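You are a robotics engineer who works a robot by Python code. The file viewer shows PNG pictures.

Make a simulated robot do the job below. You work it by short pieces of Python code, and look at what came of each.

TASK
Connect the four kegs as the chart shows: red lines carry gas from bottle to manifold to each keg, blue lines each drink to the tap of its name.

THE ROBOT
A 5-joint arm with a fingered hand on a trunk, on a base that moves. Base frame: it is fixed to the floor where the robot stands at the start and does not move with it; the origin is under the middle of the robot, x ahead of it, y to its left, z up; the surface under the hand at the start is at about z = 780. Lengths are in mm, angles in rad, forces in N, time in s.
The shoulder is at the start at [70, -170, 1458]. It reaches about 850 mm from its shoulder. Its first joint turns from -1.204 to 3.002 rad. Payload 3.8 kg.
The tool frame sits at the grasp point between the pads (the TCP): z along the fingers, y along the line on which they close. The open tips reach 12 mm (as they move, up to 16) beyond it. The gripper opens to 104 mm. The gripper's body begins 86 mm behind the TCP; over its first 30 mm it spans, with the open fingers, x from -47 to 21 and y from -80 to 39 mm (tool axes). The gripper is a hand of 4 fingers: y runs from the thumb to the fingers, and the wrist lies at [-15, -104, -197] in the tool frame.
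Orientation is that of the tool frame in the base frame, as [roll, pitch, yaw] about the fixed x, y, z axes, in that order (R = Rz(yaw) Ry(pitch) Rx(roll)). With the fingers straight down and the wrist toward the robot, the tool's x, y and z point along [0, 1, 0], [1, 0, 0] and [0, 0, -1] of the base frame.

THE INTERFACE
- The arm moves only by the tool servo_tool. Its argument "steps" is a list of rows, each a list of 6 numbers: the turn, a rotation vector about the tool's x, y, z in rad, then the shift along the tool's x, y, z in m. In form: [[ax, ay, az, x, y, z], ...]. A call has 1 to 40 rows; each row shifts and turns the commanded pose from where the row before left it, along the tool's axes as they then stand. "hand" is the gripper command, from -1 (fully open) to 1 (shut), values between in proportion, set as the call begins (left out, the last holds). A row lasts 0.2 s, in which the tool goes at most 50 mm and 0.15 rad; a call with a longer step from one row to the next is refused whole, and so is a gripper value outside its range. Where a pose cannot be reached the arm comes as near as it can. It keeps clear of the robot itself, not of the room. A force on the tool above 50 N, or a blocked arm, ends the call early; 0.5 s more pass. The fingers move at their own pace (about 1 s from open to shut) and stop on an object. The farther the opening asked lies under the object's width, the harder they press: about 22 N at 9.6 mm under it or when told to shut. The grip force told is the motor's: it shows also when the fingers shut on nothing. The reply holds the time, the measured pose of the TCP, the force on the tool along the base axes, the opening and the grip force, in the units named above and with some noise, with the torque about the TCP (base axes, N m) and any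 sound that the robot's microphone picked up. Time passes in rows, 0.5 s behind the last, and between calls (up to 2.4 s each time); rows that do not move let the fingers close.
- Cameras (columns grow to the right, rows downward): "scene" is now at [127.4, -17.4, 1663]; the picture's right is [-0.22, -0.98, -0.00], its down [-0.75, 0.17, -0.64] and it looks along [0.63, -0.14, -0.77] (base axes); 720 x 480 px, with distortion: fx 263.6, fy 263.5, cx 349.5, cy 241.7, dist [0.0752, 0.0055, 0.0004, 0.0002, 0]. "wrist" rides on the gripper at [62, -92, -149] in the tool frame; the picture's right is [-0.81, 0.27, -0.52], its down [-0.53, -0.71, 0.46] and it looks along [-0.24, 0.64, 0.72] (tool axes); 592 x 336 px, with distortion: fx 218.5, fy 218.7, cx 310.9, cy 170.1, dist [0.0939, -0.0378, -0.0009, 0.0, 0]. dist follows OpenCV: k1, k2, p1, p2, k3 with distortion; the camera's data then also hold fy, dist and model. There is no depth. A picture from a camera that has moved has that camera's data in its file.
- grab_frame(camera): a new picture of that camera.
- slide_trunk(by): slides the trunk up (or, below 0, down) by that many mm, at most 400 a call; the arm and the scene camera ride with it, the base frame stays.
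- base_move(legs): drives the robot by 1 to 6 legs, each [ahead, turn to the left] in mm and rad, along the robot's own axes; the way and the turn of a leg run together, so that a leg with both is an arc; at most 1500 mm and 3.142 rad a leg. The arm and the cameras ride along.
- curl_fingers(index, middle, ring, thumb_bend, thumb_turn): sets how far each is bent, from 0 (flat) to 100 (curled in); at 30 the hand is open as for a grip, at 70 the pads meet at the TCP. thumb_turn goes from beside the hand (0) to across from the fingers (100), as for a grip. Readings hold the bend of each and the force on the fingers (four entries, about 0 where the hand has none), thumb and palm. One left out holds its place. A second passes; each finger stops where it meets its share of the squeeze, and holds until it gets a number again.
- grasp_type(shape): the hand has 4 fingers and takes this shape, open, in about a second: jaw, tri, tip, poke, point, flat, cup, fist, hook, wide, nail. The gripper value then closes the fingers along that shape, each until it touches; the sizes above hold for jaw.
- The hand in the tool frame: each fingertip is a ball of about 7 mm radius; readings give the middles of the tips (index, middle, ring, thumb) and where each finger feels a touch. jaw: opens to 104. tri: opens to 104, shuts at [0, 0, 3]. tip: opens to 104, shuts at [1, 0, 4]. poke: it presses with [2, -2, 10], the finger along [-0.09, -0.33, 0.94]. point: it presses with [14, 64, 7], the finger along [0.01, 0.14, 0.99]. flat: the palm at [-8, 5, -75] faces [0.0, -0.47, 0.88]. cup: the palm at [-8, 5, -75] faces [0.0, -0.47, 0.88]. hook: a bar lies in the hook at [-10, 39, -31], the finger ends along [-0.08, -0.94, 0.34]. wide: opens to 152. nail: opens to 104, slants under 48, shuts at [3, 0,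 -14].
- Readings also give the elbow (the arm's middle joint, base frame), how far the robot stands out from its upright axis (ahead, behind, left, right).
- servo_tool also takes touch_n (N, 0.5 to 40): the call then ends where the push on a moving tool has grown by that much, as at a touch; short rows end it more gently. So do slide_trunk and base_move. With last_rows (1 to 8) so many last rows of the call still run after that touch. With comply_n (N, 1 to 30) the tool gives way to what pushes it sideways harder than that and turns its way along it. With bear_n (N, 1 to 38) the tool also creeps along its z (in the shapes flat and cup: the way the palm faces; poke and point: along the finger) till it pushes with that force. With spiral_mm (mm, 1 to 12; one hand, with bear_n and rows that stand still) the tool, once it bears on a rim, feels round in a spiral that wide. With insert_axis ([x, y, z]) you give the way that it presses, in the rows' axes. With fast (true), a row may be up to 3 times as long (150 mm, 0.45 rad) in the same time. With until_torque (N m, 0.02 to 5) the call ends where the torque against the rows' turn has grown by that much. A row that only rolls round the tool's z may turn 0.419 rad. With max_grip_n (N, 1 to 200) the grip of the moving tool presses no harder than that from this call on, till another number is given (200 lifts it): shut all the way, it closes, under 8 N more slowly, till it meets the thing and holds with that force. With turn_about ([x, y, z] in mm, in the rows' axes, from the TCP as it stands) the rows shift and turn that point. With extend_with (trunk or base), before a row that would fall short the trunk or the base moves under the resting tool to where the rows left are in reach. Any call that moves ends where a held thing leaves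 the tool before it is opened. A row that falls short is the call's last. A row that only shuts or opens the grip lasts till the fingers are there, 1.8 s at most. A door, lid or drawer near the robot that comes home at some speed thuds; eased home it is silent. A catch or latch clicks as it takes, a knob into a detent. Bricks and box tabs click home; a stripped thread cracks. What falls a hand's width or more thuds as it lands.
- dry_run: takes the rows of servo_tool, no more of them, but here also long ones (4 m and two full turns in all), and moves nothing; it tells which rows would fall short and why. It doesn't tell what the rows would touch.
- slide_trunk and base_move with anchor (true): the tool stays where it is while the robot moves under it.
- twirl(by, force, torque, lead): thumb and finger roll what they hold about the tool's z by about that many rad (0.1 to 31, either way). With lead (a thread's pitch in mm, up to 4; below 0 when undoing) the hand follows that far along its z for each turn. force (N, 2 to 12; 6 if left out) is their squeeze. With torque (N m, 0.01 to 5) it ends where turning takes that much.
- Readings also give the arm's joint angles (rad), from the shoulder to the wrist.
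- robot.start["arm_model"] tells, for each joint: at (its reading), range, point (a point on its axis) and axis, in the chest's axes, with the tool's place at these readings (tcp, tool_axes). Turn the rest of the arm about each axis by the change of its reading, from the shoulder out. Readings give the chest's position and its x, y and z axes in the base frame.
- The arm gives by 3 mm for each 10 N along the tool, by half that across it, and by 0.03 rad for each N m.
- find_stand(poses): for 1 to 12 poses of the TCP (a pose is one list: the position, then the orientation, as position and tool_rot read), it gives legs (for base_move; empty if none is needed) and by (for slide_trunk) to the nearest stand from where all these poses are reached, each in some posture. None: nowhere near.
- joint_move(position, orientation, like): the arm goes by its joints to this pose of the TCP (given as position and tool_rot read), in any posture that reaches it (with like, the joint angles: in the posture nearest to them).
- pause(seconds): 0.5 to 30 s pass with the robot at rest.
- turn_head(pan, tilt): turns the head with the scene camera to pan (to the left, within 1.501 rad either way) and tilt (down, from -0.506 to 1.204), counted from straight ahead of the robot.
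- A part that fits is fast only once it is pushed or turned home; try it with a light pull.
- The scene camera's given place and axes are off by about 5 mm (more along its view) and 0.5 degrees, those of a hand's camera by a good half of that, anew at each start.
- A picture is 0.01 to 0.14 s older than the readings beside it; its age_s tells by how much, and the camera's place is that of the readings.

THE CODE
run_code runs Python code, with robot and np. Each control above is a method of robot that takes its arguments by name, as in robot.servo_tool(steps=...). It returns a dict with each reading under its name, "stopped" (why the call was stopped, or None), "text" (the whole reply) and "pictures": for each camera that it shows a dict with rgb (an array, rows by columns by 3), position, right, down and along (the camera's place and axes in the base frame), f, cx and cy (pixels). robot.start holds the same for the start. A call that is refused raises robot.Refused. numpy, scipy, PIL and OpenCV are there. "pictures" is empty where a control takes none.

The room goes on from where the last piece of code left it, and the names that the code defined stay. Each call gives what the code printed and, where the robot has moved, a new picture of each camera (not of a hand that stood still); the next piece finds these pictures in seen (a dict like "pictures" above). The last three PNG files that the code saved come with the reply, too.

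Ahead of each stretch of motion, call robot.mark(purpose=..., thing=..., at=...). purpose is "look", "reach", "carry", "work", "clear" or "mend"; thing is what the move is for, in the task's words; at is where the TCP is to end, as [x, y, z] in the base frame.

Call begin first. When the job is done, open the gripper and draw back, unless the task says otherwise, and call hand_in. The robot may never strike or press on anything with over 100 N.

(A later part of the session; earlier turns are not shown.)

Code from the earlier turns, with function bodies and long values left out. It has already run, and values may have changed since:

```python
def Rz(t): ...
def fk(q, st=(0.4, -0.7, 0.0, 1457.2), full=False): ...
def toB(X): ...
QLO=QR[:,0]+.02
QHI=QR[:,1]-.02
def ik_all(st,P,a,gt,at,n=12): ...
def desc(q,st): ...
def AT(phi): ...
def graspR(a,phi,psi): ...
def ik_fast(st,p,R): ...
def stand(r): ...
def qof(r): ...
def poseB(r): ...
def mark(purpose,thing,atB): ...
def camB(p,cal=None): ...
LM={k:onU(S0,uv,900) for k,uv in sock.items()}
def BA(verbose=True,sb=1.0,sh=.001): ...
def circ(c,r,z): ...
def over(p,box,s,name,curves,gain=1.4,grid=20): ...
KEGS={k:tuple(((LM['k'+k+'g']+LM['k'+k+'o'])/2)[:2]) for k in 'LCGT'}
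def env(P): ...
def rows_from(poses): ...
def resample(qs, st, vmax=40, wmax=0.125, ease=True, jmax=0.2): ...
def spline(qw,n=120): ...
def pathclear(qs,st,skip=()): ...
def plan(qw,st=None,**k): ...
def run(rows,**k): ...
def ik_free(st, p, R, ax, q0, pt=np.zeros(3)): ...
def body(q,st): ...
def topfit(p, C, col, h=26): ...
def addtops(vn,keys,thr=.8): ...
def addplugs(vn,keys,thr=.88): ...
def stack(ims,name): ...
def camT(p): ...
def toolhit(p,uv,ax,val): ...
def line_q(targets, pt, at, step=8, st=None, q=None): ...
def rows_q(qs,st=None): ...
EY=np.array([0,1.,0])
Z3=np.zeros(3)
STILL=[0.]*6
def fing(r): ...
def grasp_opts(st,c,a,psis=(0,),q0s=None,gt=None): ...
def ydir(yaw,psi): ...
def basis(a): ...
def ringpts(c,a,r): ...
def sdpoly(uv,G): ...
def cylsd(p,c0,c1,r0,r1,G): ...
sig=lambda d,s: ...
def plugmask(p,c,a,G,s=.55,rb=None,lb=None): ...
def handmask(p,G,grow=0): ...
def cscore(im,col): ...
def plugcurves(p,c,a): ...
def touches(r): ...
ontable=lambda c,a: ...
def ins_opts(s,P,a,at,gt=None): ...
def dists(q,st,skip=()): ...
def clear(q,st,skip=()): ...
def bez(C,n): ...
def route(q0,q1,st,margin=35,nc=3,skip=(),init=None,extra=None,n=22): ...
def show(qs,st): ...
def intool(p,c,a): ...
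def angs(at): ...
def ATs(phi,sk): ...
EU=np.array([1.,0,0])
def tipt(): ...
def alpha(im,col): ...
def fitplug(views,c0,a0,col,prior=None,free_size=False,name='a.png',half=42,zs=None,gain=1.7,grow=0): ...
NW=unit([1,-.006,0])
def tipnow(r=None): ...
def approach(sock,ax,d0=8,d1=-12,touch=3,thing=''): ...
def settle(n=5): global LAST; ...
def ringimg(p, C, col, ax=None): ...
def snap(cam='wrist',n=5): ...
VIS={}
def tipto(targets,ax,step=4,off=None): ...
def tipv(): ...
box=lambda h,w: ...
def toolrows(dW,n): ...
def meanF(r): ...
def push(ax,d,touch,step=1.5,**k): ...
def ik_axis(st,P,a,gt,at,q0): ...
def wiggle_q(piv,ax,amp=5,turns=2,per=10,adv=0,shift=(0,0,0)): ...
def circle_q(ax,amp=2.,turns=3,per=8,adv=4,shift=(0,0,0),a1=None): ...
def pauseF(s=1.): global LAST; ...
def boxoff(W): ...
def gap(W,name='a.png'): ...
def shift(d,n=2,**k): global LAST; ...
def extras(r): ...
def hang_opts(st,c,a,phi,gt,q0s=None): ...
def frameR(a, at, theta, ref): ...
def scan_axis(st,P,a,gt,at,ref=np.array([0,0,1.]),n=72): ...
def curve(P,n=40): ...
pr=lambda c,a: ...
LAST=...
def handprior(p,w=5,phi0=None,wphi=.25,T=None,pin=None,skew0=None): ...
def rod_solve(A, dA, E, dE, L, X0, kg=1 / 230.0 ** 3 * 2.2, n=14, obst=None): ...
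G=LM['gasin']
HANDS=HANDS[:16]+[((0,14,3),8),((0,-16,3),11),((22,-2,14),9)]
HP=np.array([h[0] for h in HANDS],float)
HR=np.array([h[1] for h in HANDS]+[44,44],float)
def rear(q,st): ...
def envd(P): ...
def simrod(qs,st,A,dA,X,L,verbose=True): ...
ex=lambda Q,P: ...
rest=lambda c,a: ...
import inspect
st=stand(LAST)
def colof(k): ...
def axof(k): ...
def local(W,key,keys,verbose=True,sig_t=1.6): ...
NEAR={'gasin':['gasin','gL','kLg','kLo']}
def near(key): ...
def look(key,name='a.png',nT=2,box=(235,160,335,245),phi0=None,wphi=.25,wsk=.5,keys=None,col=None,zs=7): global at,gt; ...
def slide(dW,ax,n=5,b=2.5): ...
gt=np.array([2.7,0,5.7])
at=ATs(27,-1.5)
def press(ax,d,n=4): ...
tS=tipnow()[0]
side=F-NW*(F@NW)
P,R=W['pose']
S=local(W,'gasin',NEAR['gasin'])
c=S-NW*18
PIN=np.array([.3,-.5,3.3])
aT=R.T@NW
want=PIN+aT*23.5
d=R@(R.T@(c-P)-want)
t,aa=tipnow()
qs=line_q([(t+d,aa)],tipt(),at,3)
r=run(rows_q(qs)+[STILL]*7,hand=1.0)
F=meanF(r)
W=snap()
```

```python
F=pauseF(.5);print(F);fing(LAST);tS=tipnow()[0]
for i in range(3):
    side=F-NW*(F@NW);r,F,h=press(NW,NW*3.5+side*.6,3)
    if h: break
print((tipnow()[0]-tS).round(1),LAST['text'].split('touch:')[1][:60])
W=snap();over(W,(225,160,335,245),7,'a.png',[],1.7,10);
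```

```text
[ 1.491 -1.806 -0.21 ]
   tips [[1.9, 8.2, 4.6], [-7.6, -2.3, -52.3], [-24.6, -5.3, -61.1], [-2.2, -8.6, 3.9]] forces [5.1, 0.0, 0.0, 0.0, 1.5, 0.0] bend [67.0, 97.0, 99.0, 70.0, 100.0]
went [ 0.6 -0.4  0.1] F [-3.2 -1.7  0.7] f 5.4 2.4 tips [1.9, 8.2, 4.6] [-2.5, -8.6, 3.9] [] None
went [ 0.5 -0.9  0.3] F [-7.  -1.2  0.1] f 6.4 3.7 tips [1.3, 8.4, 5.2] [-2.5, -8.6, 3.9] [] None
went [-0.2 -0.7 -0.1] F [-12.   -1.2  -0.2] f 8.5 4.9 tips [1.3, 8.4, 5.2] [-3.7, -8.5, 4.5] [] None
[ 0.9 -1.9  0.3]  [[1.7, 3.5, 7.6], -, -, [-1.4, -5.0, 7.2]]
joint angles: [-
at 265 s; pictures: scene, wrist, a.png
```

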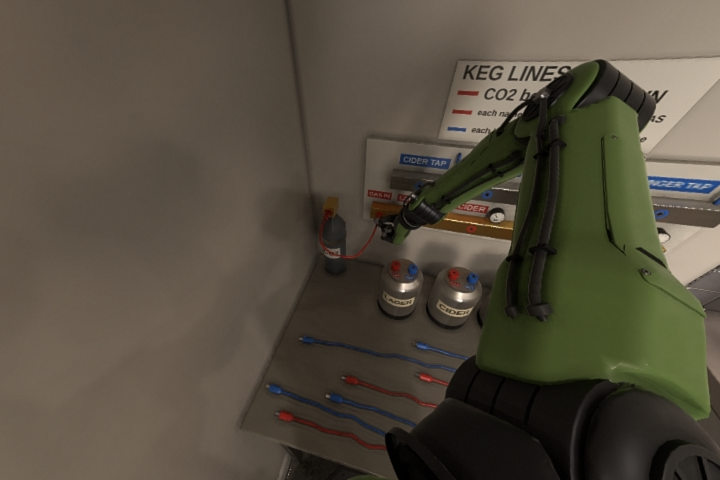

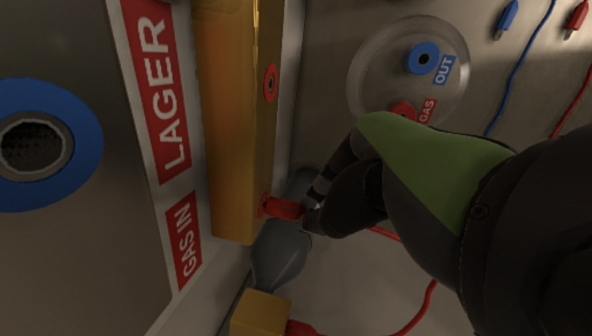

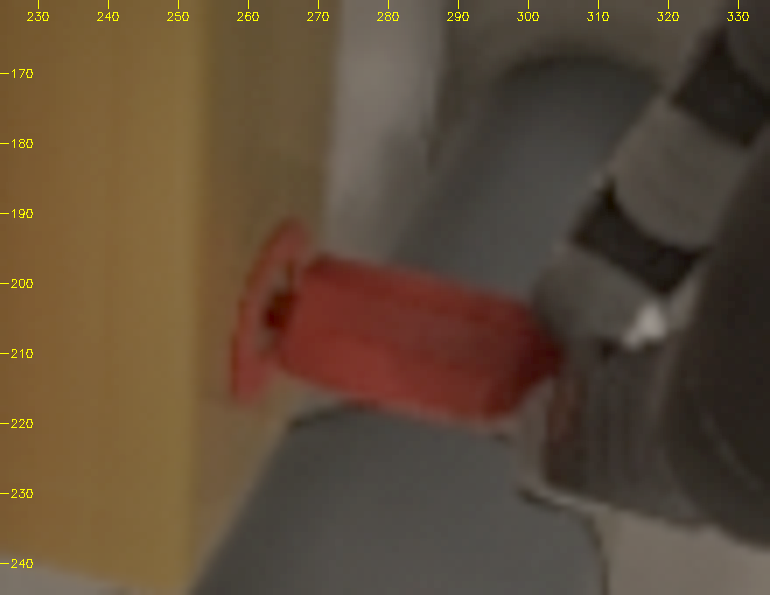

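```python
for i in range(3):
    side=F-NW*(F@NW);r,F,h=press(NW,NW*3+side*.6,3)
    if h or -F@NW>21: break
print((tipnow()[0]-tS).round(1),LAST['text'].split('touch:')[1][:60])
W=snap();over(W,(225,160,335,245),7,'a.png',[],1.7,10);
```

```text
went [ 2.7 -0.5  0.6] F [-13.7  -1.    0.5] f 9.0 6.2 tips [1.3, 8.4, 5.2] [-4.6, -9.4, 3.4] [] None
went [ 1.8 -0.9 -1. ] F [-15.8  -1.2   0.1] f 10.1 7.1 tips [1.1, 9.4, 5.5] [-6.5, -9.4, 4.4] [] None
went [ 2.5 -0.7  0.6] F [-17.1  -1.3   1.6] f 10.5 8.6 tips [1.1, 9.4, 5.5] [-8.0, -8.5, 2.6] [] None
[ 7.9 -4.1  0.5]  [[2.0, 4.7, 7.6], -, -, [-7.2, -5.2, 6.4]]
joint angles: [-
at 269 s; pictures: scene, wrist, a.png
```

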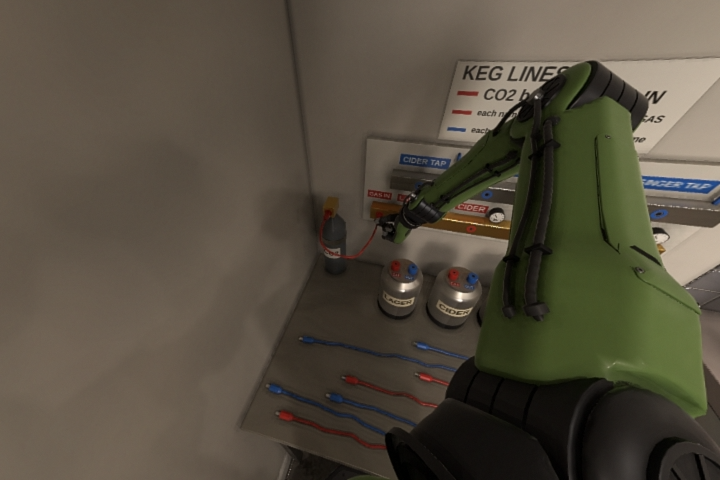

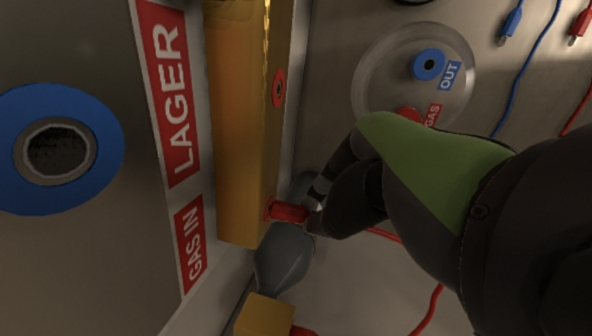

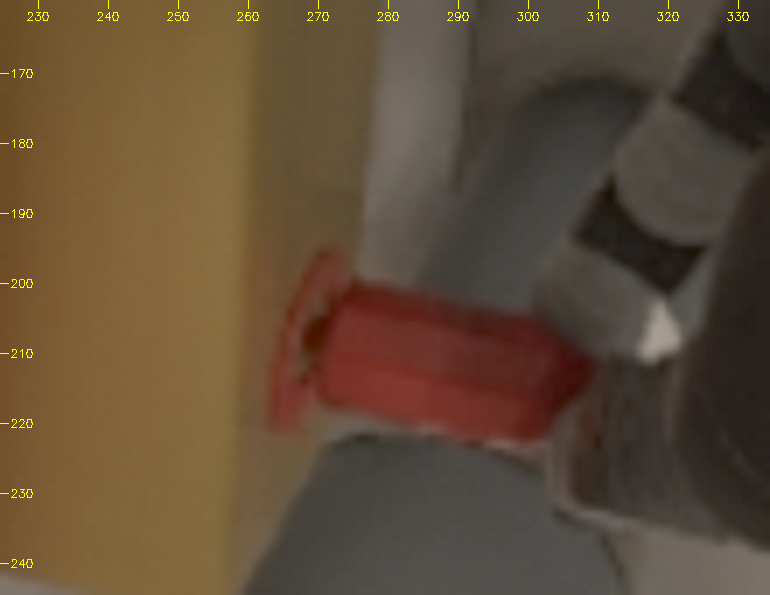

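```python
rs=[robot.pause(seconds=.5) for _ in range(4)];LAST=rs[-1]
Fm=np.mean([meanF(r) for r in rs],0);Tm=np.mean([toB(r['ft_torque']) for r in rs],0)*1000;print(Fm,Tm,[l for r in rs for l in r['text'].split('\n') if l.startswith('heard')])
W=snap();P,R=W['pose'];S=local(W,'gasin',NEAR['gasin'])
T=[np.mean([touches(r)[i] for r in rs],0) for i in(0,3)];print(T,[(P+R@t-S).round(1) for t in T])
print('moment about pin',Tm+np.cross(P-(S+NW*4),Fm))
pr=lambda c,a:((c+a*22-S)-NW*((c+a*22-S)@NW))*1.5
c,a=fitplug([W],S-NW*18,NW,'r',pr,half=32,name=None,grow=-3);print(c-S,a)
over(W,(245,180,325,240),10,'a.png',plugcurves(W,c,a)+[ringpts(S,NW,12)],1.9,10);
Sc=snap('scene');over(Sc,(360,195,420,250),14,'b.png',[ringpts(G,NW,12),np.array([G,G-NW*60])],1.7,10);
```

```text
[-17.139  -1.571   0.975] [ 13.346 112.597  60.   ] []
   local [-0.3  0.5 -0.2] {'gL': ([0.7, 0.8], np.float64(0.95)), 'kLo': ([0.1, 1.1], 0.98)}
[array([1.925, 5.225, 6.85 ]), array([-6.9  , -4.95 ,  6.325])] [array([-29.6,  -5.2,  -6.3]), array([-37.3,   2.3,   2. ])]
moment about pin [  6.757 138.768 -13.667]
[-13.682  -5.05    7.077] [ 0.952  0.222 -0.21 ]
at 271 s; pictures: scene, wrist, a.png, b.png
```

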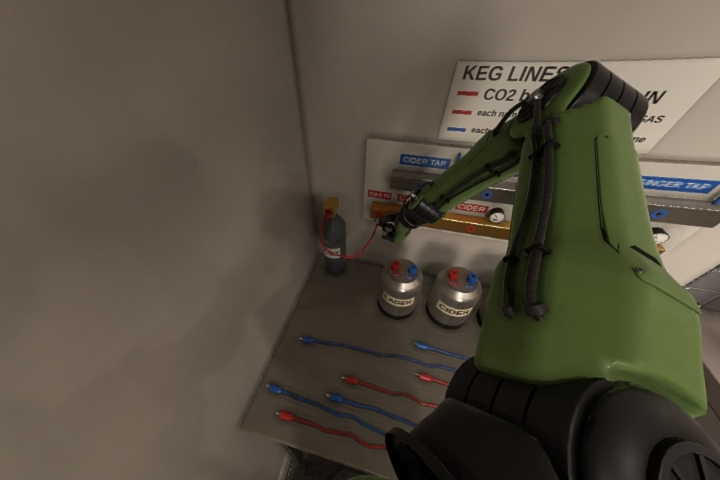

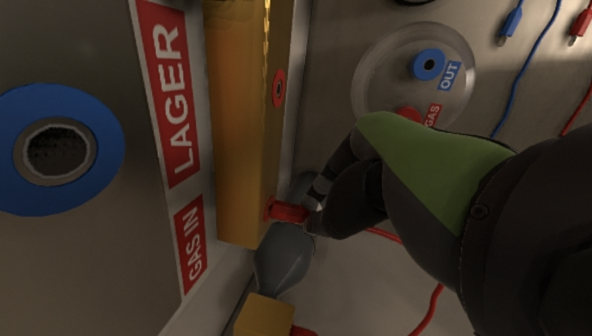

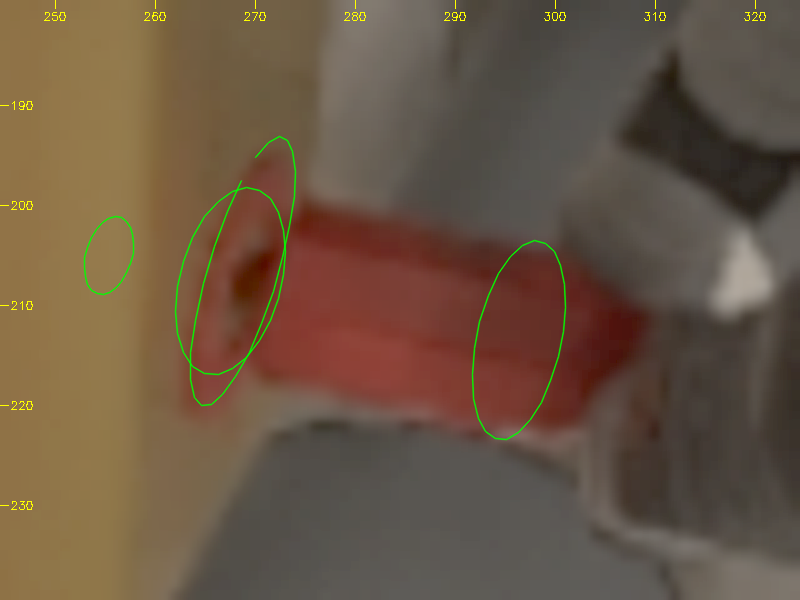

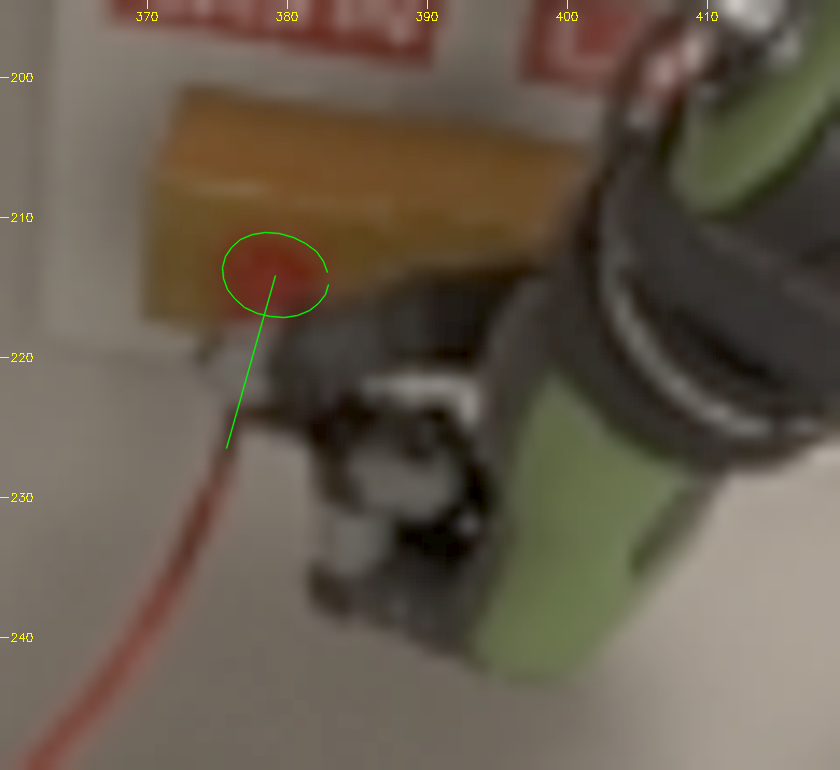

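```python
def heard(r): return [l for l in r['text'].split('\n') if l.startswith('heard')]
def wrench(key,r,n=2,S=None):
    global LAST
    rs=[r]+[robot.pause(seconds=.5) for _ in range(n)];LAST=rs[-1];ax=axof(key)
    F=meanF(rs[-1]);T=np.mean([toB(x['ft_torque']) for x in rs],0)*1000;P=poseB(LAST)[0]
    M=T+np.cross(P-((LM[key] if S is None else S)+ax*4),F);return F,M,sum([heard(x) for x in rs],[])
def fixM(key,M,L=35,k=.45): return np.cross(axof(key),M)/L*k
M=np.array([7,139,-14.])
for i in range(3):
    d=fixM('gasin',M)+NW*(.8 if -F@NW<17 else 0);r=shift(d,2);F,M,h=wrench('gasin',r);print(d.round(1),'F',F.round(1),'M',M.round(0),h,poseB(LAST)[0].round(1),touches(LAST))
    if h: break
W=snap();over(W,(245,180,325,240),10,'a.png',[],1.9,10);
```

```text
[0.  0.2 1.8] F [-12.6  -2.   -1. ] M [12. 61. 12.] ['heard: snap'] [ 888.7   94.8 1083.4] [array([2.1, 6. , 6.6]), None, None, array([-5.3, -3.8,  7.2])]
at 273 s; pictures: scene, wrist, a.png
```

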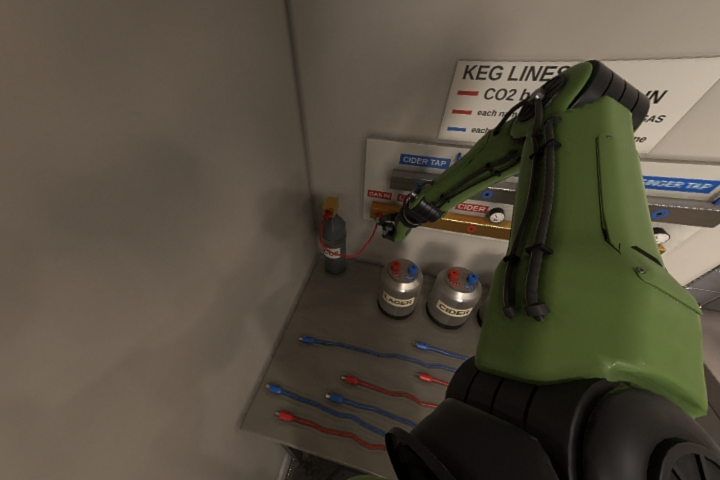

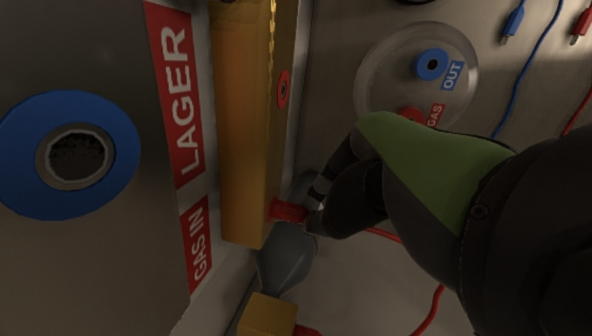

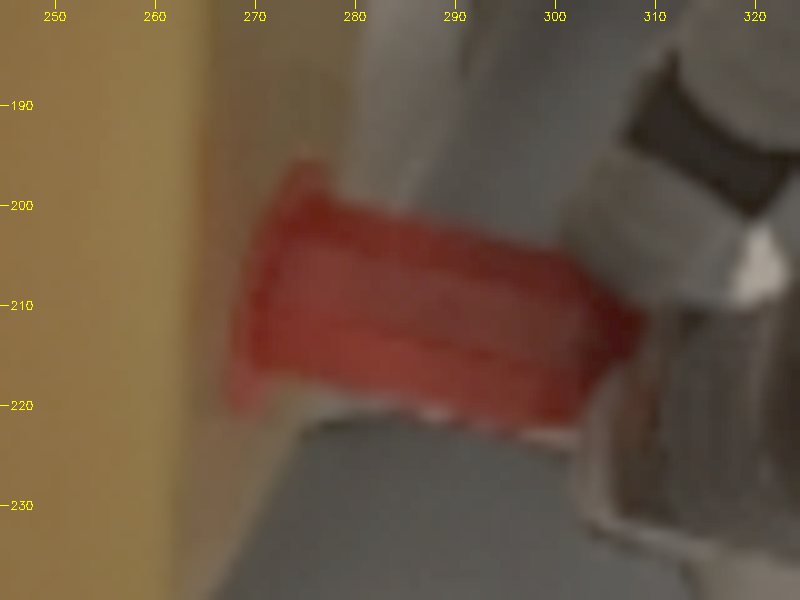

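```python
mark('work','light pull on the red line at GAS IN',poseB(LAST)[0]-NW*6)
r=shift(-NW*15+np.array([0,1.5,0]),4);print(meanF(r),heard(r));fing(r)
W=snap();over(W,(245,180,325,240),10,'a.png',[],1.9,10);
```

```text
[ 1.486 -0.586 -0.87 ] []
   tips [[1.1, 8.2, 4.6], [-6.6, -2.8, -53.1], [-24.8, -5.9, -60.0], [-3.6, -10.2, 4.4]] forces [5.1, 0.0, 0.0, 0.0, 1.7, 0.1] bend [66.0, 96.0, 98.0, 70.0, 100.0]
at 274 s; pictures: scene, wrist, a.png
```

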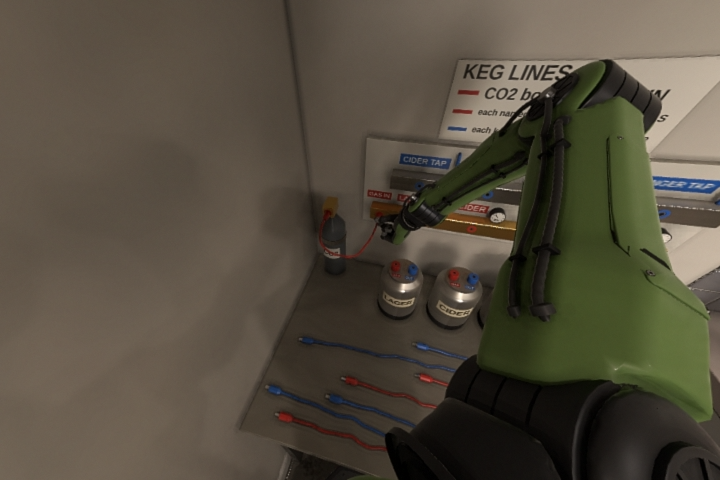

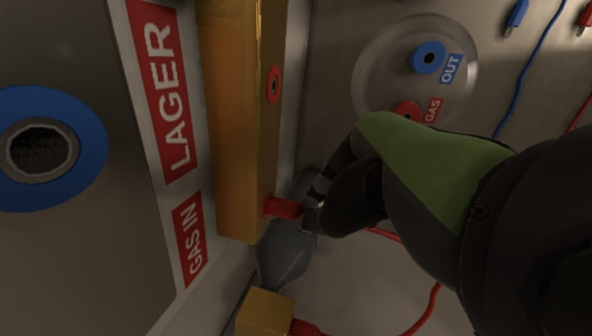

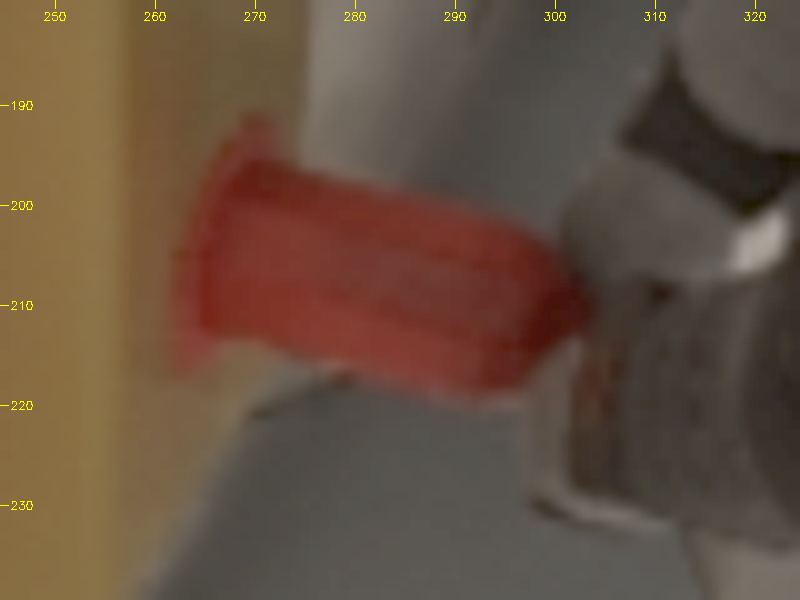

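```python
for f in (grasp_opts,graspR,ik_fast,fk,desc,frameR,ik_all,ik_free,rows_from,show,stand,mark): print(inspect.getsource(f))
print(QLO,QHI);print({k:(np.round(v[0]).tolist() if isinstance(v,tuple) else np.shape(v)) for k,v in HANDS.items()});print(KEGS)
```

```text
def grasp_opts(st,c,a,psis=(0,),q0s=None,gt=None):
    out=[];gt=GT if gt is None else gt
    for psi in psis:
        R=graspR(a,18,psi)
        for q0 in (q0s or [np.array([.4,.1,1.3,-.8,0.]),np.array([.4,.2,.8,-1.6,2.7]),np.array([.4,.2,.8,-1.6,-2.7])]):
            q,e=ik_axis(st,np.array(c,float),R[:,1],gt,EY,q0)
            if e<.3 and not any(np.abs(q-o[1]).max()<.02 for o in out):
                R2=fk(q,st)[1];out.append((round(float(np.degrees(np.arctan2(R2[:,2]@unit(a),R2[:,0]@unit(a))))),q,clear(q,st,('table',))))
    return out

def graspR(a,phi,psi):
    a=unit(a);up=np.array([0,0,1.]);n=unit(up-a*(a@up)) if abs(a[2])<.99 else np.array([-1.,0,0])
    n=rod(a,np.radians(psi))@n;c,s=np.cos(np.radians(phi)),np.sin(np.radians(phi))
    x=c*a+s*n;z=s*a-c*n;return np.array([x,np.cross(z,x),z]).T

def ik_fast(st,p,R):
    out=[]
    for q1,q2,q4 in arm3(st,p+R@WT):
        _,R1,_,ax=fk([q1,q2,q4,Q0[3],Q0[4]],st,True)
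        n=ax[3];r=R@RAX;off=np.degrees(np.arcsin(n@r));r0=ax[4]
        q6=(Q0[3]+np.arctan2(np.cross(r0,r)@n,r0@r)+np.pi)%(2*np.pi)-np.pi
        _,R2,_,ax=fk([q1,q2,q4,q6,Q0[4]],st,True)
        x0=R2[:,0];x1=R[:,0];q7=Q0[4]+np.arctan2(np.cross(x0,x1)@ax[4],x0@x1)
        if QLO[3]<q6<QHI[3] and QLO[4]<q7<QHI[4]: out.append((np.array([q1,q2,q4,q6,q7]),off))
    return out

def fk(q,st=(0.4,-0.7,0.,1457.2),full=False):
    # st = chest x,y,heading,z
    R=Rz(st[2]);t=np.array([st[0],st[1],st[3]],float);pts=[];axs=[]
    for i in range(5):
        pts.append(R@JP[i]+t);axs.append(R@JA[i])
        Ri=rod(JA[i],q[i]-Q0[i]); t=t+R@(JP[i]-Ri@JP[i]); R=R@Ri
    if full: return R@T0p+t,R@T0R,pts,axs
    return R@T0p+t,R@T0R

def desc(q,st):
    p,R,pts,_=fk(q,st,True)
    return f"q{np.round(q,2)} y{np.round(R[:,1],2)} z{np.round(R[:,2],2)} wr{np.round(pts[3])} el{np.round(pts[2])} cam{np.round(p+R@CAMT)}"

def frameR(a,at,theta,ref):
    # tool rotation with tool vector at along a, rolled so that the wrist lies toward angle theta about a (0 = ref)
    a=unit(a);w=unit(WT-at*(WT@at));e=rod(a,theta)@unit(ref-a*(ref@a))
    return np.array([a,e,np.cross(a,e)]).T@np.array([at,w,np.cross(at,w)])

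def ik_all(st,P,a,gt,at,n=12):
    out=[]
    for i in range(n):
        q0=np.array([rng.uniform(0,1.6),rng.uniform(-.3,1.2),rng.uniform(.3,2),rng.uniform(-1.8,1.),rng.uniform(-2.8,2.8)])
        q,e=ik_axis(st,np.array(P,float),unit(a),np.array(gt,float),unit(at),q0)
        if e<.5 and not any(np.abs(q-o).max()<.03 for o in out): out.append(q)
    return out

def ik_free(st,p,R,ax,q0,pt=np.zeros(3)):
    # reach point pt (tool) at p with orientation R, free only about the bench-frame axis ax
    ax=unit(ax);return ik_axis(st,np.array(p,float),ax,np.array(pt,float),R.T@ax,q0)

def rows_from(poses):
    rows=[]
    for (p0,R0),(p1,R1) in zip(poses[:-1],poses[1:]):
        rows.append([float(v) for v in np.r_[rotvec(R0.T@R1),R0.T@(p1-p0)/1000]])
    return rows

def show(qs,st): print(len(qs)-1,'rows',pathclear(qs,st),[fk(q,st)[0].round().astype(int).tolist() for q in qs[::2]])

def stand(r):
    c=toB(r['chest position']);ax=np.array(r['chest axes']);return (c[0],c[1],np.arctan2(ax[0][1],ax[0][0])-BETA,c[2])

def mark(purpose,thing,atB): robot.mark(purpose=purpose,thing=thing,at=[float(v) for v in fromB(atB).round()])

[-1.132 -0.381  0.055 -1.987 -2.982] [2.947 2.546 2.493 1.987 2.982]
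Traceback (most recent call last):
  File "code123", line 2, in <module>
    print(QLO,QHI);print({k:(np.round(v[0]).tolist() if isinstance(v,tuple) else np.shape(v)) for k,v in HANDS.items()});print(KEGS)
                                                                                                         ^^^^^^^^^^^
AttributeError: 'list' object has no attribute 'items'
at 274 s; pictures: none, as the robot has not moved
```

```python
import time
print(KEGS)
PIN=np.array([.3,-.5,3.3])
def pick_opts(st,c,a,lo=15,hi=62,psi=0):
    out=[];prev={}
    for ph in np.arange(lo,hi,4.):
        R=graspR(a,ph,psi);cur={}
        for q,off in ik_fast(st,np.array(c)-R@PIN,R):
            b=int(q[1]>np.pi/2);cur[b]=off
            if b in prev and prev[b]*off<=0: out.append((ph-4*off/(off-prev[b]),q))
        prev=cur
    return out
EV=np.array([0,1.,0])
AX={k:(EV if k[2]=='L' else -EV) for k in LM if k[0] in 'RB'};AX['R4f']=EU;AX['R4n']=-EU
t0=time.time();PK={}
for k in AX:
    for U0 in (60,165):
      for V0 in (0,-100,-200,-300,-400):
        for z in (1200,1300,1400,1480):
            for h in np.arange(-.6,1.8,.075):
                s=(U0,V0,h,z)
                if np.linalg.norm(LM[k]-(np.array([U0,V0,z])+Rz(h)@np.array([70,-170,0])))>860: continue
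                for ph,q in pick_opts(s,LM[k],AX[k],24,50): PK.setdefault(k,[]).append((s,ph,q))
    print(k,len(PK.get(k,[])),round(time.time()-t0))
    if time.time()-t0>200: break
```

```text
{'L': (np.float64(811.0645342282035), np.float64(0.49051849214994725)), 'C': (np.float64(820.6654309919622), np.float64(-168.45704713997236)), 'G': (np.float64(822.8445697323982), np.float64(-333.8247369376502)), 'T': (np.float64(820.7579928846862), np.float64(-480.4798507009776))}
R1L 11 4
R1R 11 10
B1L 6 13
B1R 21 20
B2L 86 26
B2R 43 33
R2L 117 37
R2R 11 42
R3L 162 48
R3R 19 51
B3L 96 55
B3R 0 58
B4L 161 63
B4R 2 64
R4f 63 66
R4n 0 68
at 274 s; pictures: none, as the robot has not moved
```

```python
for k in PK:
    print(k);g={}
    for s,ph,q in PK[k]:
        if clear(q,s,('table',))[0]<15: continue
        g.setdefault((s[0],s[1],int(abs(q[4])>2)),[]).append((s[2],s[3],ph,q))
    for kk,v in g.items():
        hs=[x[0] for x in v];zs=[x[1] for x in v];m=v[len(v)//2]
        print('   ',kk,len(v),'h %.2f..%.2f'%(min(hs),max(hs)),'z',min(zs),max(zs),'e.g. h%.2f z%d phi%.0f'%m[:3],m[3].round(2))
```

```text
5 z 1200 1200 e.g. h1.65 z1200 phi26 [-0.83  1.14  2.3  -1.46  2.71]
    (60, -300, 1) 2 h 1.65..1.72 z 1200 1200 e.g. h1.72 z1200 phi31 [-0.55  1.    2.12 -1.43  2.53]
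    (60, -400, 1) 1 h 1.72..1.72 z 1200 1200 e.g. h1.72 z1200 phi24 [-0.08  0.74  1.82 -1.49  2.05]
    (165, 0, 0) 3 h 0.75..0.75 z 1300 1480 e.g. h0.75 z1400 phi45 [-0.57 -0.01  1.53  0.05  1.05]
B2R
    (60, 0, 1) 2 h 0.30..0.37 z 1300 1300 e.g. h0.37 z1300 phi48 [ 0.11  0.63  0.99 -1.97 -2.84]
    (60, -100, 1) 4 h 0.30..0.52 z 1400 1400 e.g. h0.45 z1400 phi40 [ 0.29  0.43  0.54 -1.7  -2.71]
    (60, -200, 1) 5 h 0.30..0.60 z 1400 1400 e.g. h0.45 z1400 phi36 [ 0.23  0.33  0.84 -1.9  -2.69]
    (60, -300, 1) 5 h 0.37..0.67 z 1400 1400 e.g. h0.52 z1400 phi36 [ 0.26  0.22  0.85 -1.97 -2.55]
    (60, -400, 1) 4 h 0.52..0.75 z 1400 1400 e.g. h0.67 z1400 phi42 [ 0.44  0.15  0.51 -1.9  -2.31]
    (165, 0, 1) 3 h 0.22..0.37 z 1400 1400 e.g. h0.30 z1400 phi42 [-0.01  0.5   0.9  -1.72 -2.78]
    (165, -100, 1) 8 h 0.22..0.45 z 1400 1480 e.g. h0.22 z1480 phi25 [ 0.2   0.3   0.59 -1.51 -2.9 ]
    (165, -200, 1) 5 h 0.30..0.60 z 1480 1480 e.g. h0.45 z1480 phi35 [ 0.07  0.24  0.73 -1.64 -2.59]
    (165, -300, 1) 4 h 0.45..0.67 z 1480 1480 e.g. h0.60 z1480 phi39 [ 0.12  0.15  0.66 -1.69 -2.38]
    (165, -400, 1) 3 h 0.52..0.67 z 1480 1480 e.g. h0.60 z1480 phi33 [ 0.27  0.02  0.53 -1.66 -2.32]
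R2L
    (60, 0, 0) 15 h 0.45..0.90 z 1200 1480 e.g. h0.75 z1400 phi31 [-0.32  0.25  1.52 -0.39  1.13]
    (60, -100, 0) 21 h 0.30..0.82 z 1200 1480 e.g. h0.67 z1400 phi36 [-0.1   0.02  1.35 -0.38  0.9 ]
    (60, -200, 1) 2 h 1.42..1.50 z 1200 1200 e.g. h1.50 z1200 phi27 [-0.81  1.22  2.22 -1.3   2.65]
    (60, -200, 0) 4 h 0.60..0.75 z 1300 1400 e.g. h0.67 z1400 phi45 [ 0.09 -0.09  1.01 -0.1   0.95]
    (60, -300, 1) 3 h 1.50..1.65 z 1200 1200 e.g. h1.57 z1200 phi32 [-0.51  0.98  2.05 -1.24  2.43]
    (60, -400, 1) 2 h 1.65..1.72 z 1200 1200 e.g. h1.72 z1200 phi38 [-0.4   0.99  1.85 -1.17  2.51]
    (165, 0, 0) 13 h 0.52..0.75 z 1200 1480 e.g. h0.60 z1400 phi31 [-0.46 -0.01  1.65 -0.37  0.79]
    (165, -100, 0) 4 h 0.67..0.75 z 1300 1480 e.g. h0.67 z1480 phi42 [-0.15 -0.08  0.95  0.16  0.9 ]
R2R
    (60, 0, 1) 3 h 0.37..0.52 z 1400 1400 e.g. h0.45 z1400 phi30 [ 0.53  0.36  0.35 -1.67 -2.8 ]
    (60, -100, 1) 1 h 0.45..0.45 z 1400 1400 e.g. h0.45 z1400 phi27 [ 0.54  0.23  0.46 -1.77 -2.71]
    (165, 0, 1) 5 h 0.30..0.52 z 1400 1480 e.g. h0.45 z1400 phi39 [ 0.07  0.3   1.04 -1.98 -2.6 ]
    (165, -100, 1) 1 h 0.45..0.45 z 1480 1480 e.g. h0.45 z1480 phi28 [ 0.32  0.15  0.51 -1.61 -2.63]
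    (165, -300, 1) 1 h 0.67..0.67 z 1400 1400 e.g. h0.67 z1400 phi37 [ 0.44 -0.02  0.59 -1.94 -2.19]
R3L
    (60, 0, 1) 1 h 0.52..0.52 z 1200 1200 e.g. h0.52 z1200 phi37 [-0.74  1.26  1.91 -0.18  2.09]
    (60, 0, 0) 3 h 0.67..0.97 z 1300 1480 e.g. h0.82 z1400 phi37 [-0.54  0.68  1.1   0.32  1.7 ]
    (60, -100, 1) 2 h 0.67..0.75 z 1200 1200 e.g. h0.75 z1200 phi26 [-0.8   1.32  2.14 -0.7   2.18]
    (60, -100, 0) 3 h 0.82..0.97 z 1300 1480 e.g. h0.90 z1480 phi27 [-0.28  0.46  0.95  0.04  1.37]
    (60, -200, 0) 7 h 0.82..0.97 z 1200 1480 e.g. h0.90 z1400 phi35 [-0.33  0.46  1.37 -0.22  1.46]
    (60, -200, 1) 2 h 0.90..0.97 z 1200 1200 e.g. h0.97 z1200 phi26 [-0.78  1.25  2.18 -0.9   2.28]
    (60, -300, 0) 29 h 0.30..0.97 z 1200 1480 e.g. h0.37 z1400 phi29 [ 0.2  -0.15  1.   -0.4   0.55]
    (60, -300, 1) 3 h 1.05..1.20 z 1200 1200 e.g. h1.12 z1200 phi31 [-0.59  1.03  2.13 -0.99  2.15]
    (60, -400, 0) 22 h 0.37..1.20 z 1200 1400 e.g. h0.67 z1300 phi41 [ 0.11 -0.03  1.41 -0.56  0.95]
    (60, -400, 1) 3 h 1.27..1.42 z 1200 1200 e.g. h1.35 z1200 phi33 [-0.62  1.09  2.05 -1.02  2.42]
    (165, 0, 0) 4 h 0.45..0.82 z 1200 1480 e.g. h0.75 z1480 phi30 [-0.49  0.44  1.03  0.27  1.32]
    (165, -100, 0) 6 h 0.60..0.82 z 1200 1480 e.g. h0.67 z1480 phi25 [-0.37  0.26  1.22 -0.07  1.05]
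    (165, -200, 0) 22 h 0.45..0.82 z 1200 1480 e.g. h0.45 z1400 phi24 [-0.25 -0.04  1.54 -0.51  0.62]
    (165, -300, 0) 13 h 0.45..0.75 z 1200 1480 e.g. h0.67 z1400 phi39 [-0.22 -0.02  1.42 -0.29  0.91]
R3R
    (60, -100, 1) 2 h 0.52..0.60 z 1300 1300 e.g. h0.60 z1300 phi46 [ 0.46  0.64  0.4  -1.79 -2.8 ]
    (165, 0, 1) 1 h 0.37..0.37 z 1300 1300 e.g. h0.37 z1300 phi48 [ 0.13  0.65  0.93 -1.93 -2.86]
    (165, -100, 1) 3 h 0.37..0.52 z 1400 1400 e.g. h0.45 z1400 phi40 [ 0.28  0.48  0.55 -1.68 -2.79]
    (165, -200, 1) 5 h 0.30..0.60 z 1400 1400 e.g. h0.45 z1400 phi36 [ 0.28  0.33  0.72 -1.85 -2.65]
    (165, -300, 1) 4 h 0.37..0.60 z 1400 1400 e.g. h0.52 z1400 phi36 [ 0.31  0.23  0.74 -1.93 -2.52]
    (165, -400, 1) 4 h 0.45..0.67 z 1400 1400 e.g. h0.60 z1400 phi36 [ 0.43  0.13  0.58 -1.91 -2.38]
B3L
    (60, 0, 0) 23 h 0.30..0.97 z 1200 1400 e.g. h0.82 z1300 phi35 [ 0.04  0.2   1.54 -0.72  1.13]
    (60, 0, 1) 4 h 1.12..1.35 z 1200 1200 e.g. h1.27 z1200 phi34 [-0.63  1.14  2.01 -0.92  2.42]
    (60, -100, 0) 18 h 0.37..1.27 z 1200 1300 e.g. h1.20 z1200 phi42 [-0.11  0.62  1.81 -0.89  1.8 ]
    (60, -100, 1) 7 h 1.35..1.72 z 1200 1300 e.g. h1.50 z1300 phi26 [-0.35  0.81  1.6  -0.91  2.09]
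    (60, -200, 0) 2 h 1.42..1.57 z 1200 1300 e.g. h1.57 z1300 phi27 [-0.08  0.72  1.37 -0.93  1.93]
    (60, -200, 1) 5 h 1.50..1.72 z 1200 1300 e.g. h1.65 z1200 phi41 [-0.55  1.15  1.71 -0.88  2.71]
    (60, -300, 1) 3 h 1.57..1.72 z 1200 1200 e.g. h1.65 z1200 phi44 [-0.05  0.85  1.42 -0.81  2.24]
    (60, -300, 0) 1 h 1.72..1.72 z 1300 1300 e.g. h1.72 z1300 phi30 [ 0.09  0.74  1.05 -0.78  1.99]
    (60, -400, 0) 2 h 1.72..1.72 z 1200 1200 e.g. h1.72 z1200 phi38 [ 0.37  0.75  0.98 -0.82  1.89]
    (165, 0, 0) 9 h 0.52..0.75 z 1200 1480 e.g. h0.75 z1400 phi46 [-0.08 -0.01  1.2  -0.12  1.05]
    (165, -100, 1) 3 h 1.50..1.65 z 1200 1200 e.g. h1.57 z1200 phi29 [-0.63  1.03  2.17 -1.34  2.5 ]
    (165, -200, 1) 2 h 1.65..1.72 z 1200 1200 e.g. h1.72 z1200 phi36 [-0.52  1.06  1.98 -1.28  2.59]
    (165, -300, 1) 1 h 1.72..1.72 z 1200 1200 e.g. h1.72 z1200 phi32 [-0.02  0.78  1.68 -1.33  2.07]
B4L
    (60, 0, 1) 1 h 0.67..0.67 z 1200 1200 e.g. h0.67 z1200 phi28 [-0.78  1.48  1.77 -0.28  2.28]
    (60, 0, 0) 2 h 0.82..1.05 z 1300 1400 e.g. h1.05 z1400 phi42 [-0.29  0.71  0.38  0.77  1.85]
    (60, -100, 1) 2 h 0.82..0.97 z 1200 1300 e.g. h0.97 z1300 phi26 [-0.67  1.03  1.58 -0.34  2.04]
    (60, -100, 0) 2 h 0.90..1.05 z 1300 1400 e.g. h1.05 z1400 phi28 [-0.45  0.74  1.14 -0.09  1.76]
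    (60, -200, 0) 5 h -0.00..1.12 z 1200 1400 e.g. h-0.00 z1300 phi24 [ 0.46 -0.31  0.94 -0.72  0.24]
    (60, -200, 1) 2 h 0.97..1.12 z 1200 1300 e.g. h1.12 z1300 phi27 [-0.6   0.98  1.62 -0.52  2.08]
    (60, -300, 0) 19 h 0.15..1.12 z 1200 1400 e.g. h0.45 z1300 phi27 [ 0.37 -0.07  1.18 -0.76  0.62]
    (60, -300, 1) 5 h 1.12..1.35 z 1200 1300 e.g. h1.20 z1300 phi34 [-0.42  0.84  1.53 -0.5   2.01]
    (60, -400, 0) 28 h 0.30..1.27 z 1200 1400 e.g. h0.67 z1300 phi34 [ 0.39  0.03  1.08 -0.61  0.9 ]
    (60, -400, 1) 7 h 1.27..1.65 z 1200 1300 e.g. h1.42 z1300 phi32 [-0.41  0.9   1.47 -0.65  2.17]
    (165, 0, 1) 1 h 0.52..0.52 z 1200 1200 e.g. h0.52 z1200 phi36 [-0.75  1.23  1.97 -0.24  2.06]
    (165, 0, 0) 3 h 0.67..0.90 z 1300 1480 e.g. h0.82 z1400 phi47 [-0.51  0.63  1.    0.5   1.72]
    (165, -100, 0) 4 h 0.67..0.97 z 1200 1480 e.g. h0.90 z1480 phi33 [-0.28  0.43  0.86  0.23  1.42]
    (165, -100, 1) 1 h 0.75..0.75 z 1200 1200 e.g. h0.75 z1200 phi28 [-0.74  1.19  2.19 -0.76  2.05]
    (165, -200, 0) 9 h 0.67..0.90 z 1200 1480 e.g. h0.90 z1400 phi47 [-0.33  0.42  1.25  0.06  1.54]
    (165, -200, 1) 1 h 0.97..0.97 z 1200 1200 e.g. h0.97 z1200 phi27 [-0.7   1.1   2.22 -0.97  2.11]
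    (165, -300, 0) 28 h 0.45..1.05 z 1200 1480 e.g. h0.90 z1300 phi41 [-0.26  0.36  1.71 -0.52  1.44]
    (165, -300, 1) 3 h 1.12..1.27 z 1200 1200 e.g. h1.20 z1200 phi28 [-0.65  1.08  2.19 -1.12  2.24]
    (165, -400, 0) 16 h 0.37..1.20 z 1200 1400 e.g. h0.82 z1300 phi47 [ 0.    0.08  1.49 -0.49  1.17]
    (165, -400, 1) 3 h 1.27..1.42 z 1200 1200 e.g. h1.35 z1200 phi32 [-0.53  0.98  2.07 -1.08  2.29]
B4R
R4f
at 274 s; pictures: none, as the robot has not moved
```

```python
NH=len(HP)
def clr(q,st,skip=('table',),held=True):
    D=dists(q,st,skip);D={k:np.delete(d,[9+NH-1,9+NH-2,9+NH-3]) for k,d in D.items()};k=min(D,key=lambda k:D[k].min());return (round(float(D[k].min())),k,int(D[k].argmin()))
def jm(q): return min(q[0]-QLO[0],q[1]-QLO[1],QHI[1]-q[1],q[2]-.35,QHI[2]-q[2],q[3]-QLO[3],QHI[3]-q[3],q[4]-QLO[4],QHI[4]-q[4])
def sock_opts(st,key,phi,depth=0,n=48):
    ax=axof(key);a_=AT(phi);P=LM[key]-ax*(14-depth)
    if np.linalg.norm(P-(np.array([st[0],st[1],st[3]])+Rz(st[2])@np.array([70,-170,0])))>860: return []
    return [q for q in scan_axis(st,P,ax,PIN+a_*2,a_,ref=Z3 if key[0]!='k' else EU,n=n) if jm(q)>.06 and clr(q,st)[0]>18]
t0=time.time();SAME={}
for k in ['R1L','R1R','R2L','R2R','R3L','R3R','R4f']:
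    for s,ph,q in PK[k]:
        if s[3]<1300 or ph<27 or jm(q)<.05 or clear(q,s,('table',))[0]<15: continue
        for key in ('gL','gC','gG','gT'):
            for q2 in sock_opts(s,key,ph): SAME.setdefault((k,key),[]).append((s,ph,q,q2))
print(time.time()-t0)
for kk,v in SAME.items():
    v.sort(key=lambda x:np.abs(x[2]-x[3]).sum());s,ph,q,q2=v[0];print(kk,len(v),np.round(s,2),round(ph),q.round(2),q2.round(2))
```

```text
code6:3: RuntimeWarning: invalid value encountered in divide
  def unit(v): v=np.array(v,float); return v/np.linalg.norm(v)
5.9309914112091064
at 274 s; pictures: none, as the robot has not moved
```

```python
import warnings;warnings.filterwarnings('ignore')
t0=time.time();SK={}
for key in ('gL','gC','gG','gT'):
    for U0 in (165,):
      for V0 in (0,-100,-200,-300,-400):
        for z in (1200,1300,1400,1480):
            for h in np.arange(-.3,1.8,.15):
                s=(U0,V0,h,z)
                for q in sock_opts(s,key,35,n=36): SK.setdefault(key,[]).append((s,q))
print(time.time()-t0)
def typ(q): return ('B' if q[1]>1.5 else 'A')+('+' if q[4]>0 else '-')
for key in SK:
    print(key);g={}
    for s,q in SK[key]: g.setdefault((s[1],typ(q)),[]).append((s[2],s[3],q))
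    for kk,v in g.items():
        hs=[x[0] for x in v];zs=[x[1] for x in v];m=v[len(v)//2]
        print('  ',kk,len(v),'h %.2f..%.2f'%(min(hs),max(hs)),'z',min(zs),max(zs),'eg h%.2f z%d'%m[:2],m[2].round(1))
```

```text
15.94308853149414
at 274 s; pictures: none, as the robot has not moved
```

```python
s=stand(LAST);a_=AT(35)
for q in scan_axis(s,LM['gL']-NW*14,NW,PIN+a_*2,a_,n=48): print(q.round(2),jm(q),clr(q,s))
print(NH,len(HR),HP[-3:])
```

```text
[ 0.39  0.71  1.59 -1.91  2.45] 0.07625471781160376 (20, 'gasbar', 18)
[-0.6   1.43  1.51  0.17 -1.73] 0.5280554826428516 (22, 'gasbar', 18)
[-0.21  0.95  1.13  0.74 -1.84] 0.7765458935067181 (25, 'kegC', 26)
19 21 [[  0.  14.   3.]
 [  0. -16.   3.]
 [ 22.  -2.  14.]]
at 274 s; pictures: none, as the robot has not moved
```

```python
print(Z3,EU,EY)
EZ=np.array([0,0,1.])
def axof(k): return -EZ if k[0]=='k' else NW
def sock_opts(st,key,phi,depth=0,n=48,mc=15):
    ax=axof(key);a_=AT(phi);P=LM[key]-ax*(14-depth)
    if np.linalg.norm(P-(np.array([st[0],st[1],st[3]])+Rz(st[2])@np.array([70,-170,0])))>860: return []
    return [q for q in scan_axis(st,P,ax,PIN+a_*2,a_,ref=EZ if key[0]!='k' else EU,n=n) if jm(q)>.06 and clr(q,st)[0]>mc]
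t0=time.time();SAME={}
for k in ['R1L','R1R','R2L','R2R','R3L','R3R','R4f']:
    for s,ph,q in PK[k]:
        if s[3]<1300 or ph<27 or jm(q)<.05 or clear(q,s,('table',))[0]<15: continue
        for key in ('gL','gC','gG','gT'):
            for q2 in sock_opts(s,key,ph): SAME.setdefault((k,key,typ(q2)),[]).append((s,ph,q,q2))
print(time.time()-t0)
for kk,v in SAME.items():
    v.sort(key=lambda x:np.abs(x[2]-x[3]).sum());s,ph,q,q2=v[0];print(kk,len(v),np.round(s,2),round(ph),q.round(1),q2.round(1))
```

```text
[0. 0. 0.] [1. 0. 0.] [0. 1. 0.]
18.582228660583496
('R1R', 'gC', 'A+') 7 [  60.      0.      0.52 1480.  ] 31 [ 0.3  0.1  0.5 -1.6 -2.5] [ 0.9  0.6  0.5 -1.1  2. ]
('R1R', 'gL', 'A+') 6 [ 165.      0.      0.52 1480.  ] 29 [-0.1  0.   1.  -1.8 -2.4] [ 0.6  0.3  1.3 -1.6  2.3]
('R1R', 'gG', 'A+') 6 [ 165.      0.      0.52 1480.  ] 29 [-0.1  0.   1.  -1.8 -2.4] [ 0.3  0.8  1.2 -1.4  2.1]
('R1R', 'gT', 'A+') 6 [  60.   -200.      0.67 1400.  ] 35 [ 0.4 -0.1  0.6 -1.9 -2.2] [ 0.5  0.9  0.9 -1.2  2. ]
('R1R', 'gG', 'A-') 1 [ 165.   -100.      0.75 1480.  ] 43 [ 0.2 -0.   0.5 -1.7 -2.1] [-0.9  1.5  1.2  0.2 -1.9]
('R2L', 'gL', 'A+') 36 [  60.      0.      0.82 1480.  ] 37 [-0.2  0.2  1.   0.1  1.2] [ 0.6  0.6  0.9 -1.3  2.4]
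('R2L', 'gC', 'A+') 37 [  60.      0.      0.82 1480.  ] 37 [-0.2  0.2  1.   0.1  1.2] [ 0.4  0.9  0.9 -1.2  2.3]
('R2L', 'gG', 'A+') 38 [  60.     0.     0.9 1480. ] 47 [-0.2  0.3  0.8  0.4  1.4] [-0.   1.1  0.7 -0.8  2.6]
('R2L', 'gC', 'B-') 8 [ 165.     0.     0.6 1400. ] 31 [-0.5 -0.   1.7 -0.4  0.8] [-0.9  1.9  1.3  0.3 -1.7]
('R2L', 'gT', 'A+') 22 [  60.   -200.      0.75 1400.  ] 48 [ 0.  -0.   1.1 -0.1  1. ] [ 0.1  1.1  1.1 -1.2  2.5]
('R2L', 'gG', 'B-') 5 [  60.   -200.      0.67 1300.  ] 46 [-0.  -0.1  1.5 -0.5  0.9] [-0.8  1.9  1.2  0.3 -1.4]
('R2L', 'gL', 'B-') 8 [ 165.   -100.      0.75 1300.  ] 46 [-0.5 -0.1  1.9 -0.4  1. ] [-0.8  2.3  1.8 -0.3 -1. ]
('R2L', 'gT', 'B-') 1 [  60.   -200.      0.67 1300.  ] 46 [-0.  -0.1  1.5 -0.5  0.9] [-0.9  1.8  0.7  0.7 -1.6]
('R2L', 'gG', 'A-') 2 [ 165.   -100.      0.75 1480.  ] 47 [-0.2 -0.   0.9  0.3  1. ] [-0.8  1.4  1.2  0.3 -1.9]
('R2R', 'gL', 'A+') 2 [ 165.   -100.      0.45 1480.  ] 28 [ 0.3  0.2  0.5 -1.6 -2.6] [ 0.7  0.1  1.1 -1.4  2.3]
('R2R', 'gC', 'A+') 2 [ 165.      0.      0.37 1480.  ] 27 [ 0.3  0.3  0.4 -1.5 -2.8] [ 0.6  0.4  1.2 -1.5  2. ]
('R2R', 'gG', 'A+') 2 [ 165.      0.      0.37 1480.  ] 27 [ 0.3  0.3  0.4 -1.5 -2.8] [ 0.5  0.7  1.1 -1.3  1.9]
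('R2R', 'gT', 'A+') 2 [ 165.      0.      0.37 1480.  ] 27 [ 0.3  0.3  0.4 -1.5 -2.8] [ 0.7  0.8  0.6 -0.9  1.7]
('R3L', 'gL', 'A+') 32 [  60.      0.      0.82 1400.  ] 37 [-0.5  0.7  1.1  0.3  1.7] [ 0.7  0.7  1.1 -1.5  2.4]
('R3L', 'gL', 'B-') 2 [ 165.      0.      0.67 1400.  ] 33 [-0.7  0.6  1.4  0.1  1.5] [-1.   2.2  1.6 -0.1 -1.3]
('R3L', 'gC', 'A+') 52 [  60.      0.      0.82 1400.  ] 37 [-0.5  0.7  1.1  0.3  1.7] [ 0.4  0.9  1.1 -1.5  2.3]
('R3L', 'gC', 'B-') 8 [ 165.   -200.      0.75 1400.  ] 37 [-0.4  0.2  1.5 -0.2  1.2] [-1.   2.2  1.7 -0.2 -1.3]
('R3L', 'gG', 'A+') 60 [  60.      0.      0.67 1300.  ] 36 [-0.7  0.9  1.6  0.   1.9] [ 0.5  1.1  1.  -1.4  1.9]
('R3L', 'gT', 'A+') 59 [  60.   -200.      0.97 1480.  ] 43 [-0.1  0.4  0.6  0.4  1.5] [-0.1  1.1  0.7 -1.   2.6]
('R3L', 'gG', 'B-') 15 [ 165.   -300.      0.75 1400.  ] 43 [-0.3  0.   1.4 -0.2  1.1] [-0.8  1.7  1.7 -0.1 -1.6]
('R3L', 'gT', 'B-') 8 [ 165.  -300.     0.6 1400. ] 36 [-0.2 -0.1  1.4 -0.4  0.8] [-0.8  1.7  1.3  0.4 -1.8]
('R3L', 'gC', 'A-') 3 [ 165.   -100.      0.75 1400.  ] 41 [-0.6  0.4  1.4  0.1  1.4] [-0.6  1.4  1.4  0.3 -1.8]
('R3L', 'gG', 'A-') 7 [ 165.   -200.      0.82 1480.  ] 43 [-0.3  0.2  1.   0.2  1.3] [-0.6  1.2  1.1  0.5 -1.9]
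('R3L', 'gT', 'A-') 3 [ 165.   -200.      0.82 1480.  ] 43 [-0.3  0.2  1.   0.2  1.3] [-0.8  1.3  0.8  0.7 -2. ]
('R3R', 'gL', 'A+') 10 [ 165.   -200.      0.37 1400.  ] 31 [ 0.3  0.3  0.8 -1.9 -2.8] [ 0.9 -0.1  1.  -1.4  2.4]
('R3R', 'gC', 'A+') 12 [ 165.   -200.      0.37 1400.  ] 31 [ 0.3  0.3  0.8 -1.9 -2.8] [ 0.7  0.1  1.3 -1.7  2.2]
('R3R', 'gC', 'B-') 2 [ 165.      0.      0.37 1300.  ] 48 [ 0.1  0.6  0.9 -1.9 -2.9] [-0.8  2.3  1.6 -0.  -1.3]
('R3R', 'gG', 'A+') 12 [ 165.   -200.      0.37 1400.  ] 31 [ 0.3  0.3  0.8 -1.9 -2.8] [ 0.6  0.4  1.4 -1.7  2. ]
('R3R', 'gT', 'A+') 12 [ 165.   -200.      0.37 1400.  ] 31 [ 0.3  0.3  0.8 -1.9 -2.8] [ 0.5  0.7  1.4 -1.6  1.9]
('R3R', 'gG', 'B-') 5 [ 165.      0.      0.37 1300.  ] 48 [ 0.1  0.6  0.9 -1.9 -2.9] [-0.8  1.9  1.2  0.5 -1.6]
('R3R', 'gT', 'B-') 5 [ 165.   -200.      0.52 1400.  ] 42 [ 0.2  0.4  0.7 -1.8 -2.6] [-0.9  1.8  1.2  0.4 -1.8]
('R3R', 'gT', 'A-') 1 [ 165.  -200.     0.6 1400. ] 48 [ 0.2  0.4  0.6 -1.8 -2.5] [-0.7  1.5  1.   0.6 -1.8]
at 274 s; pictures: none, as the robot has not moved
```

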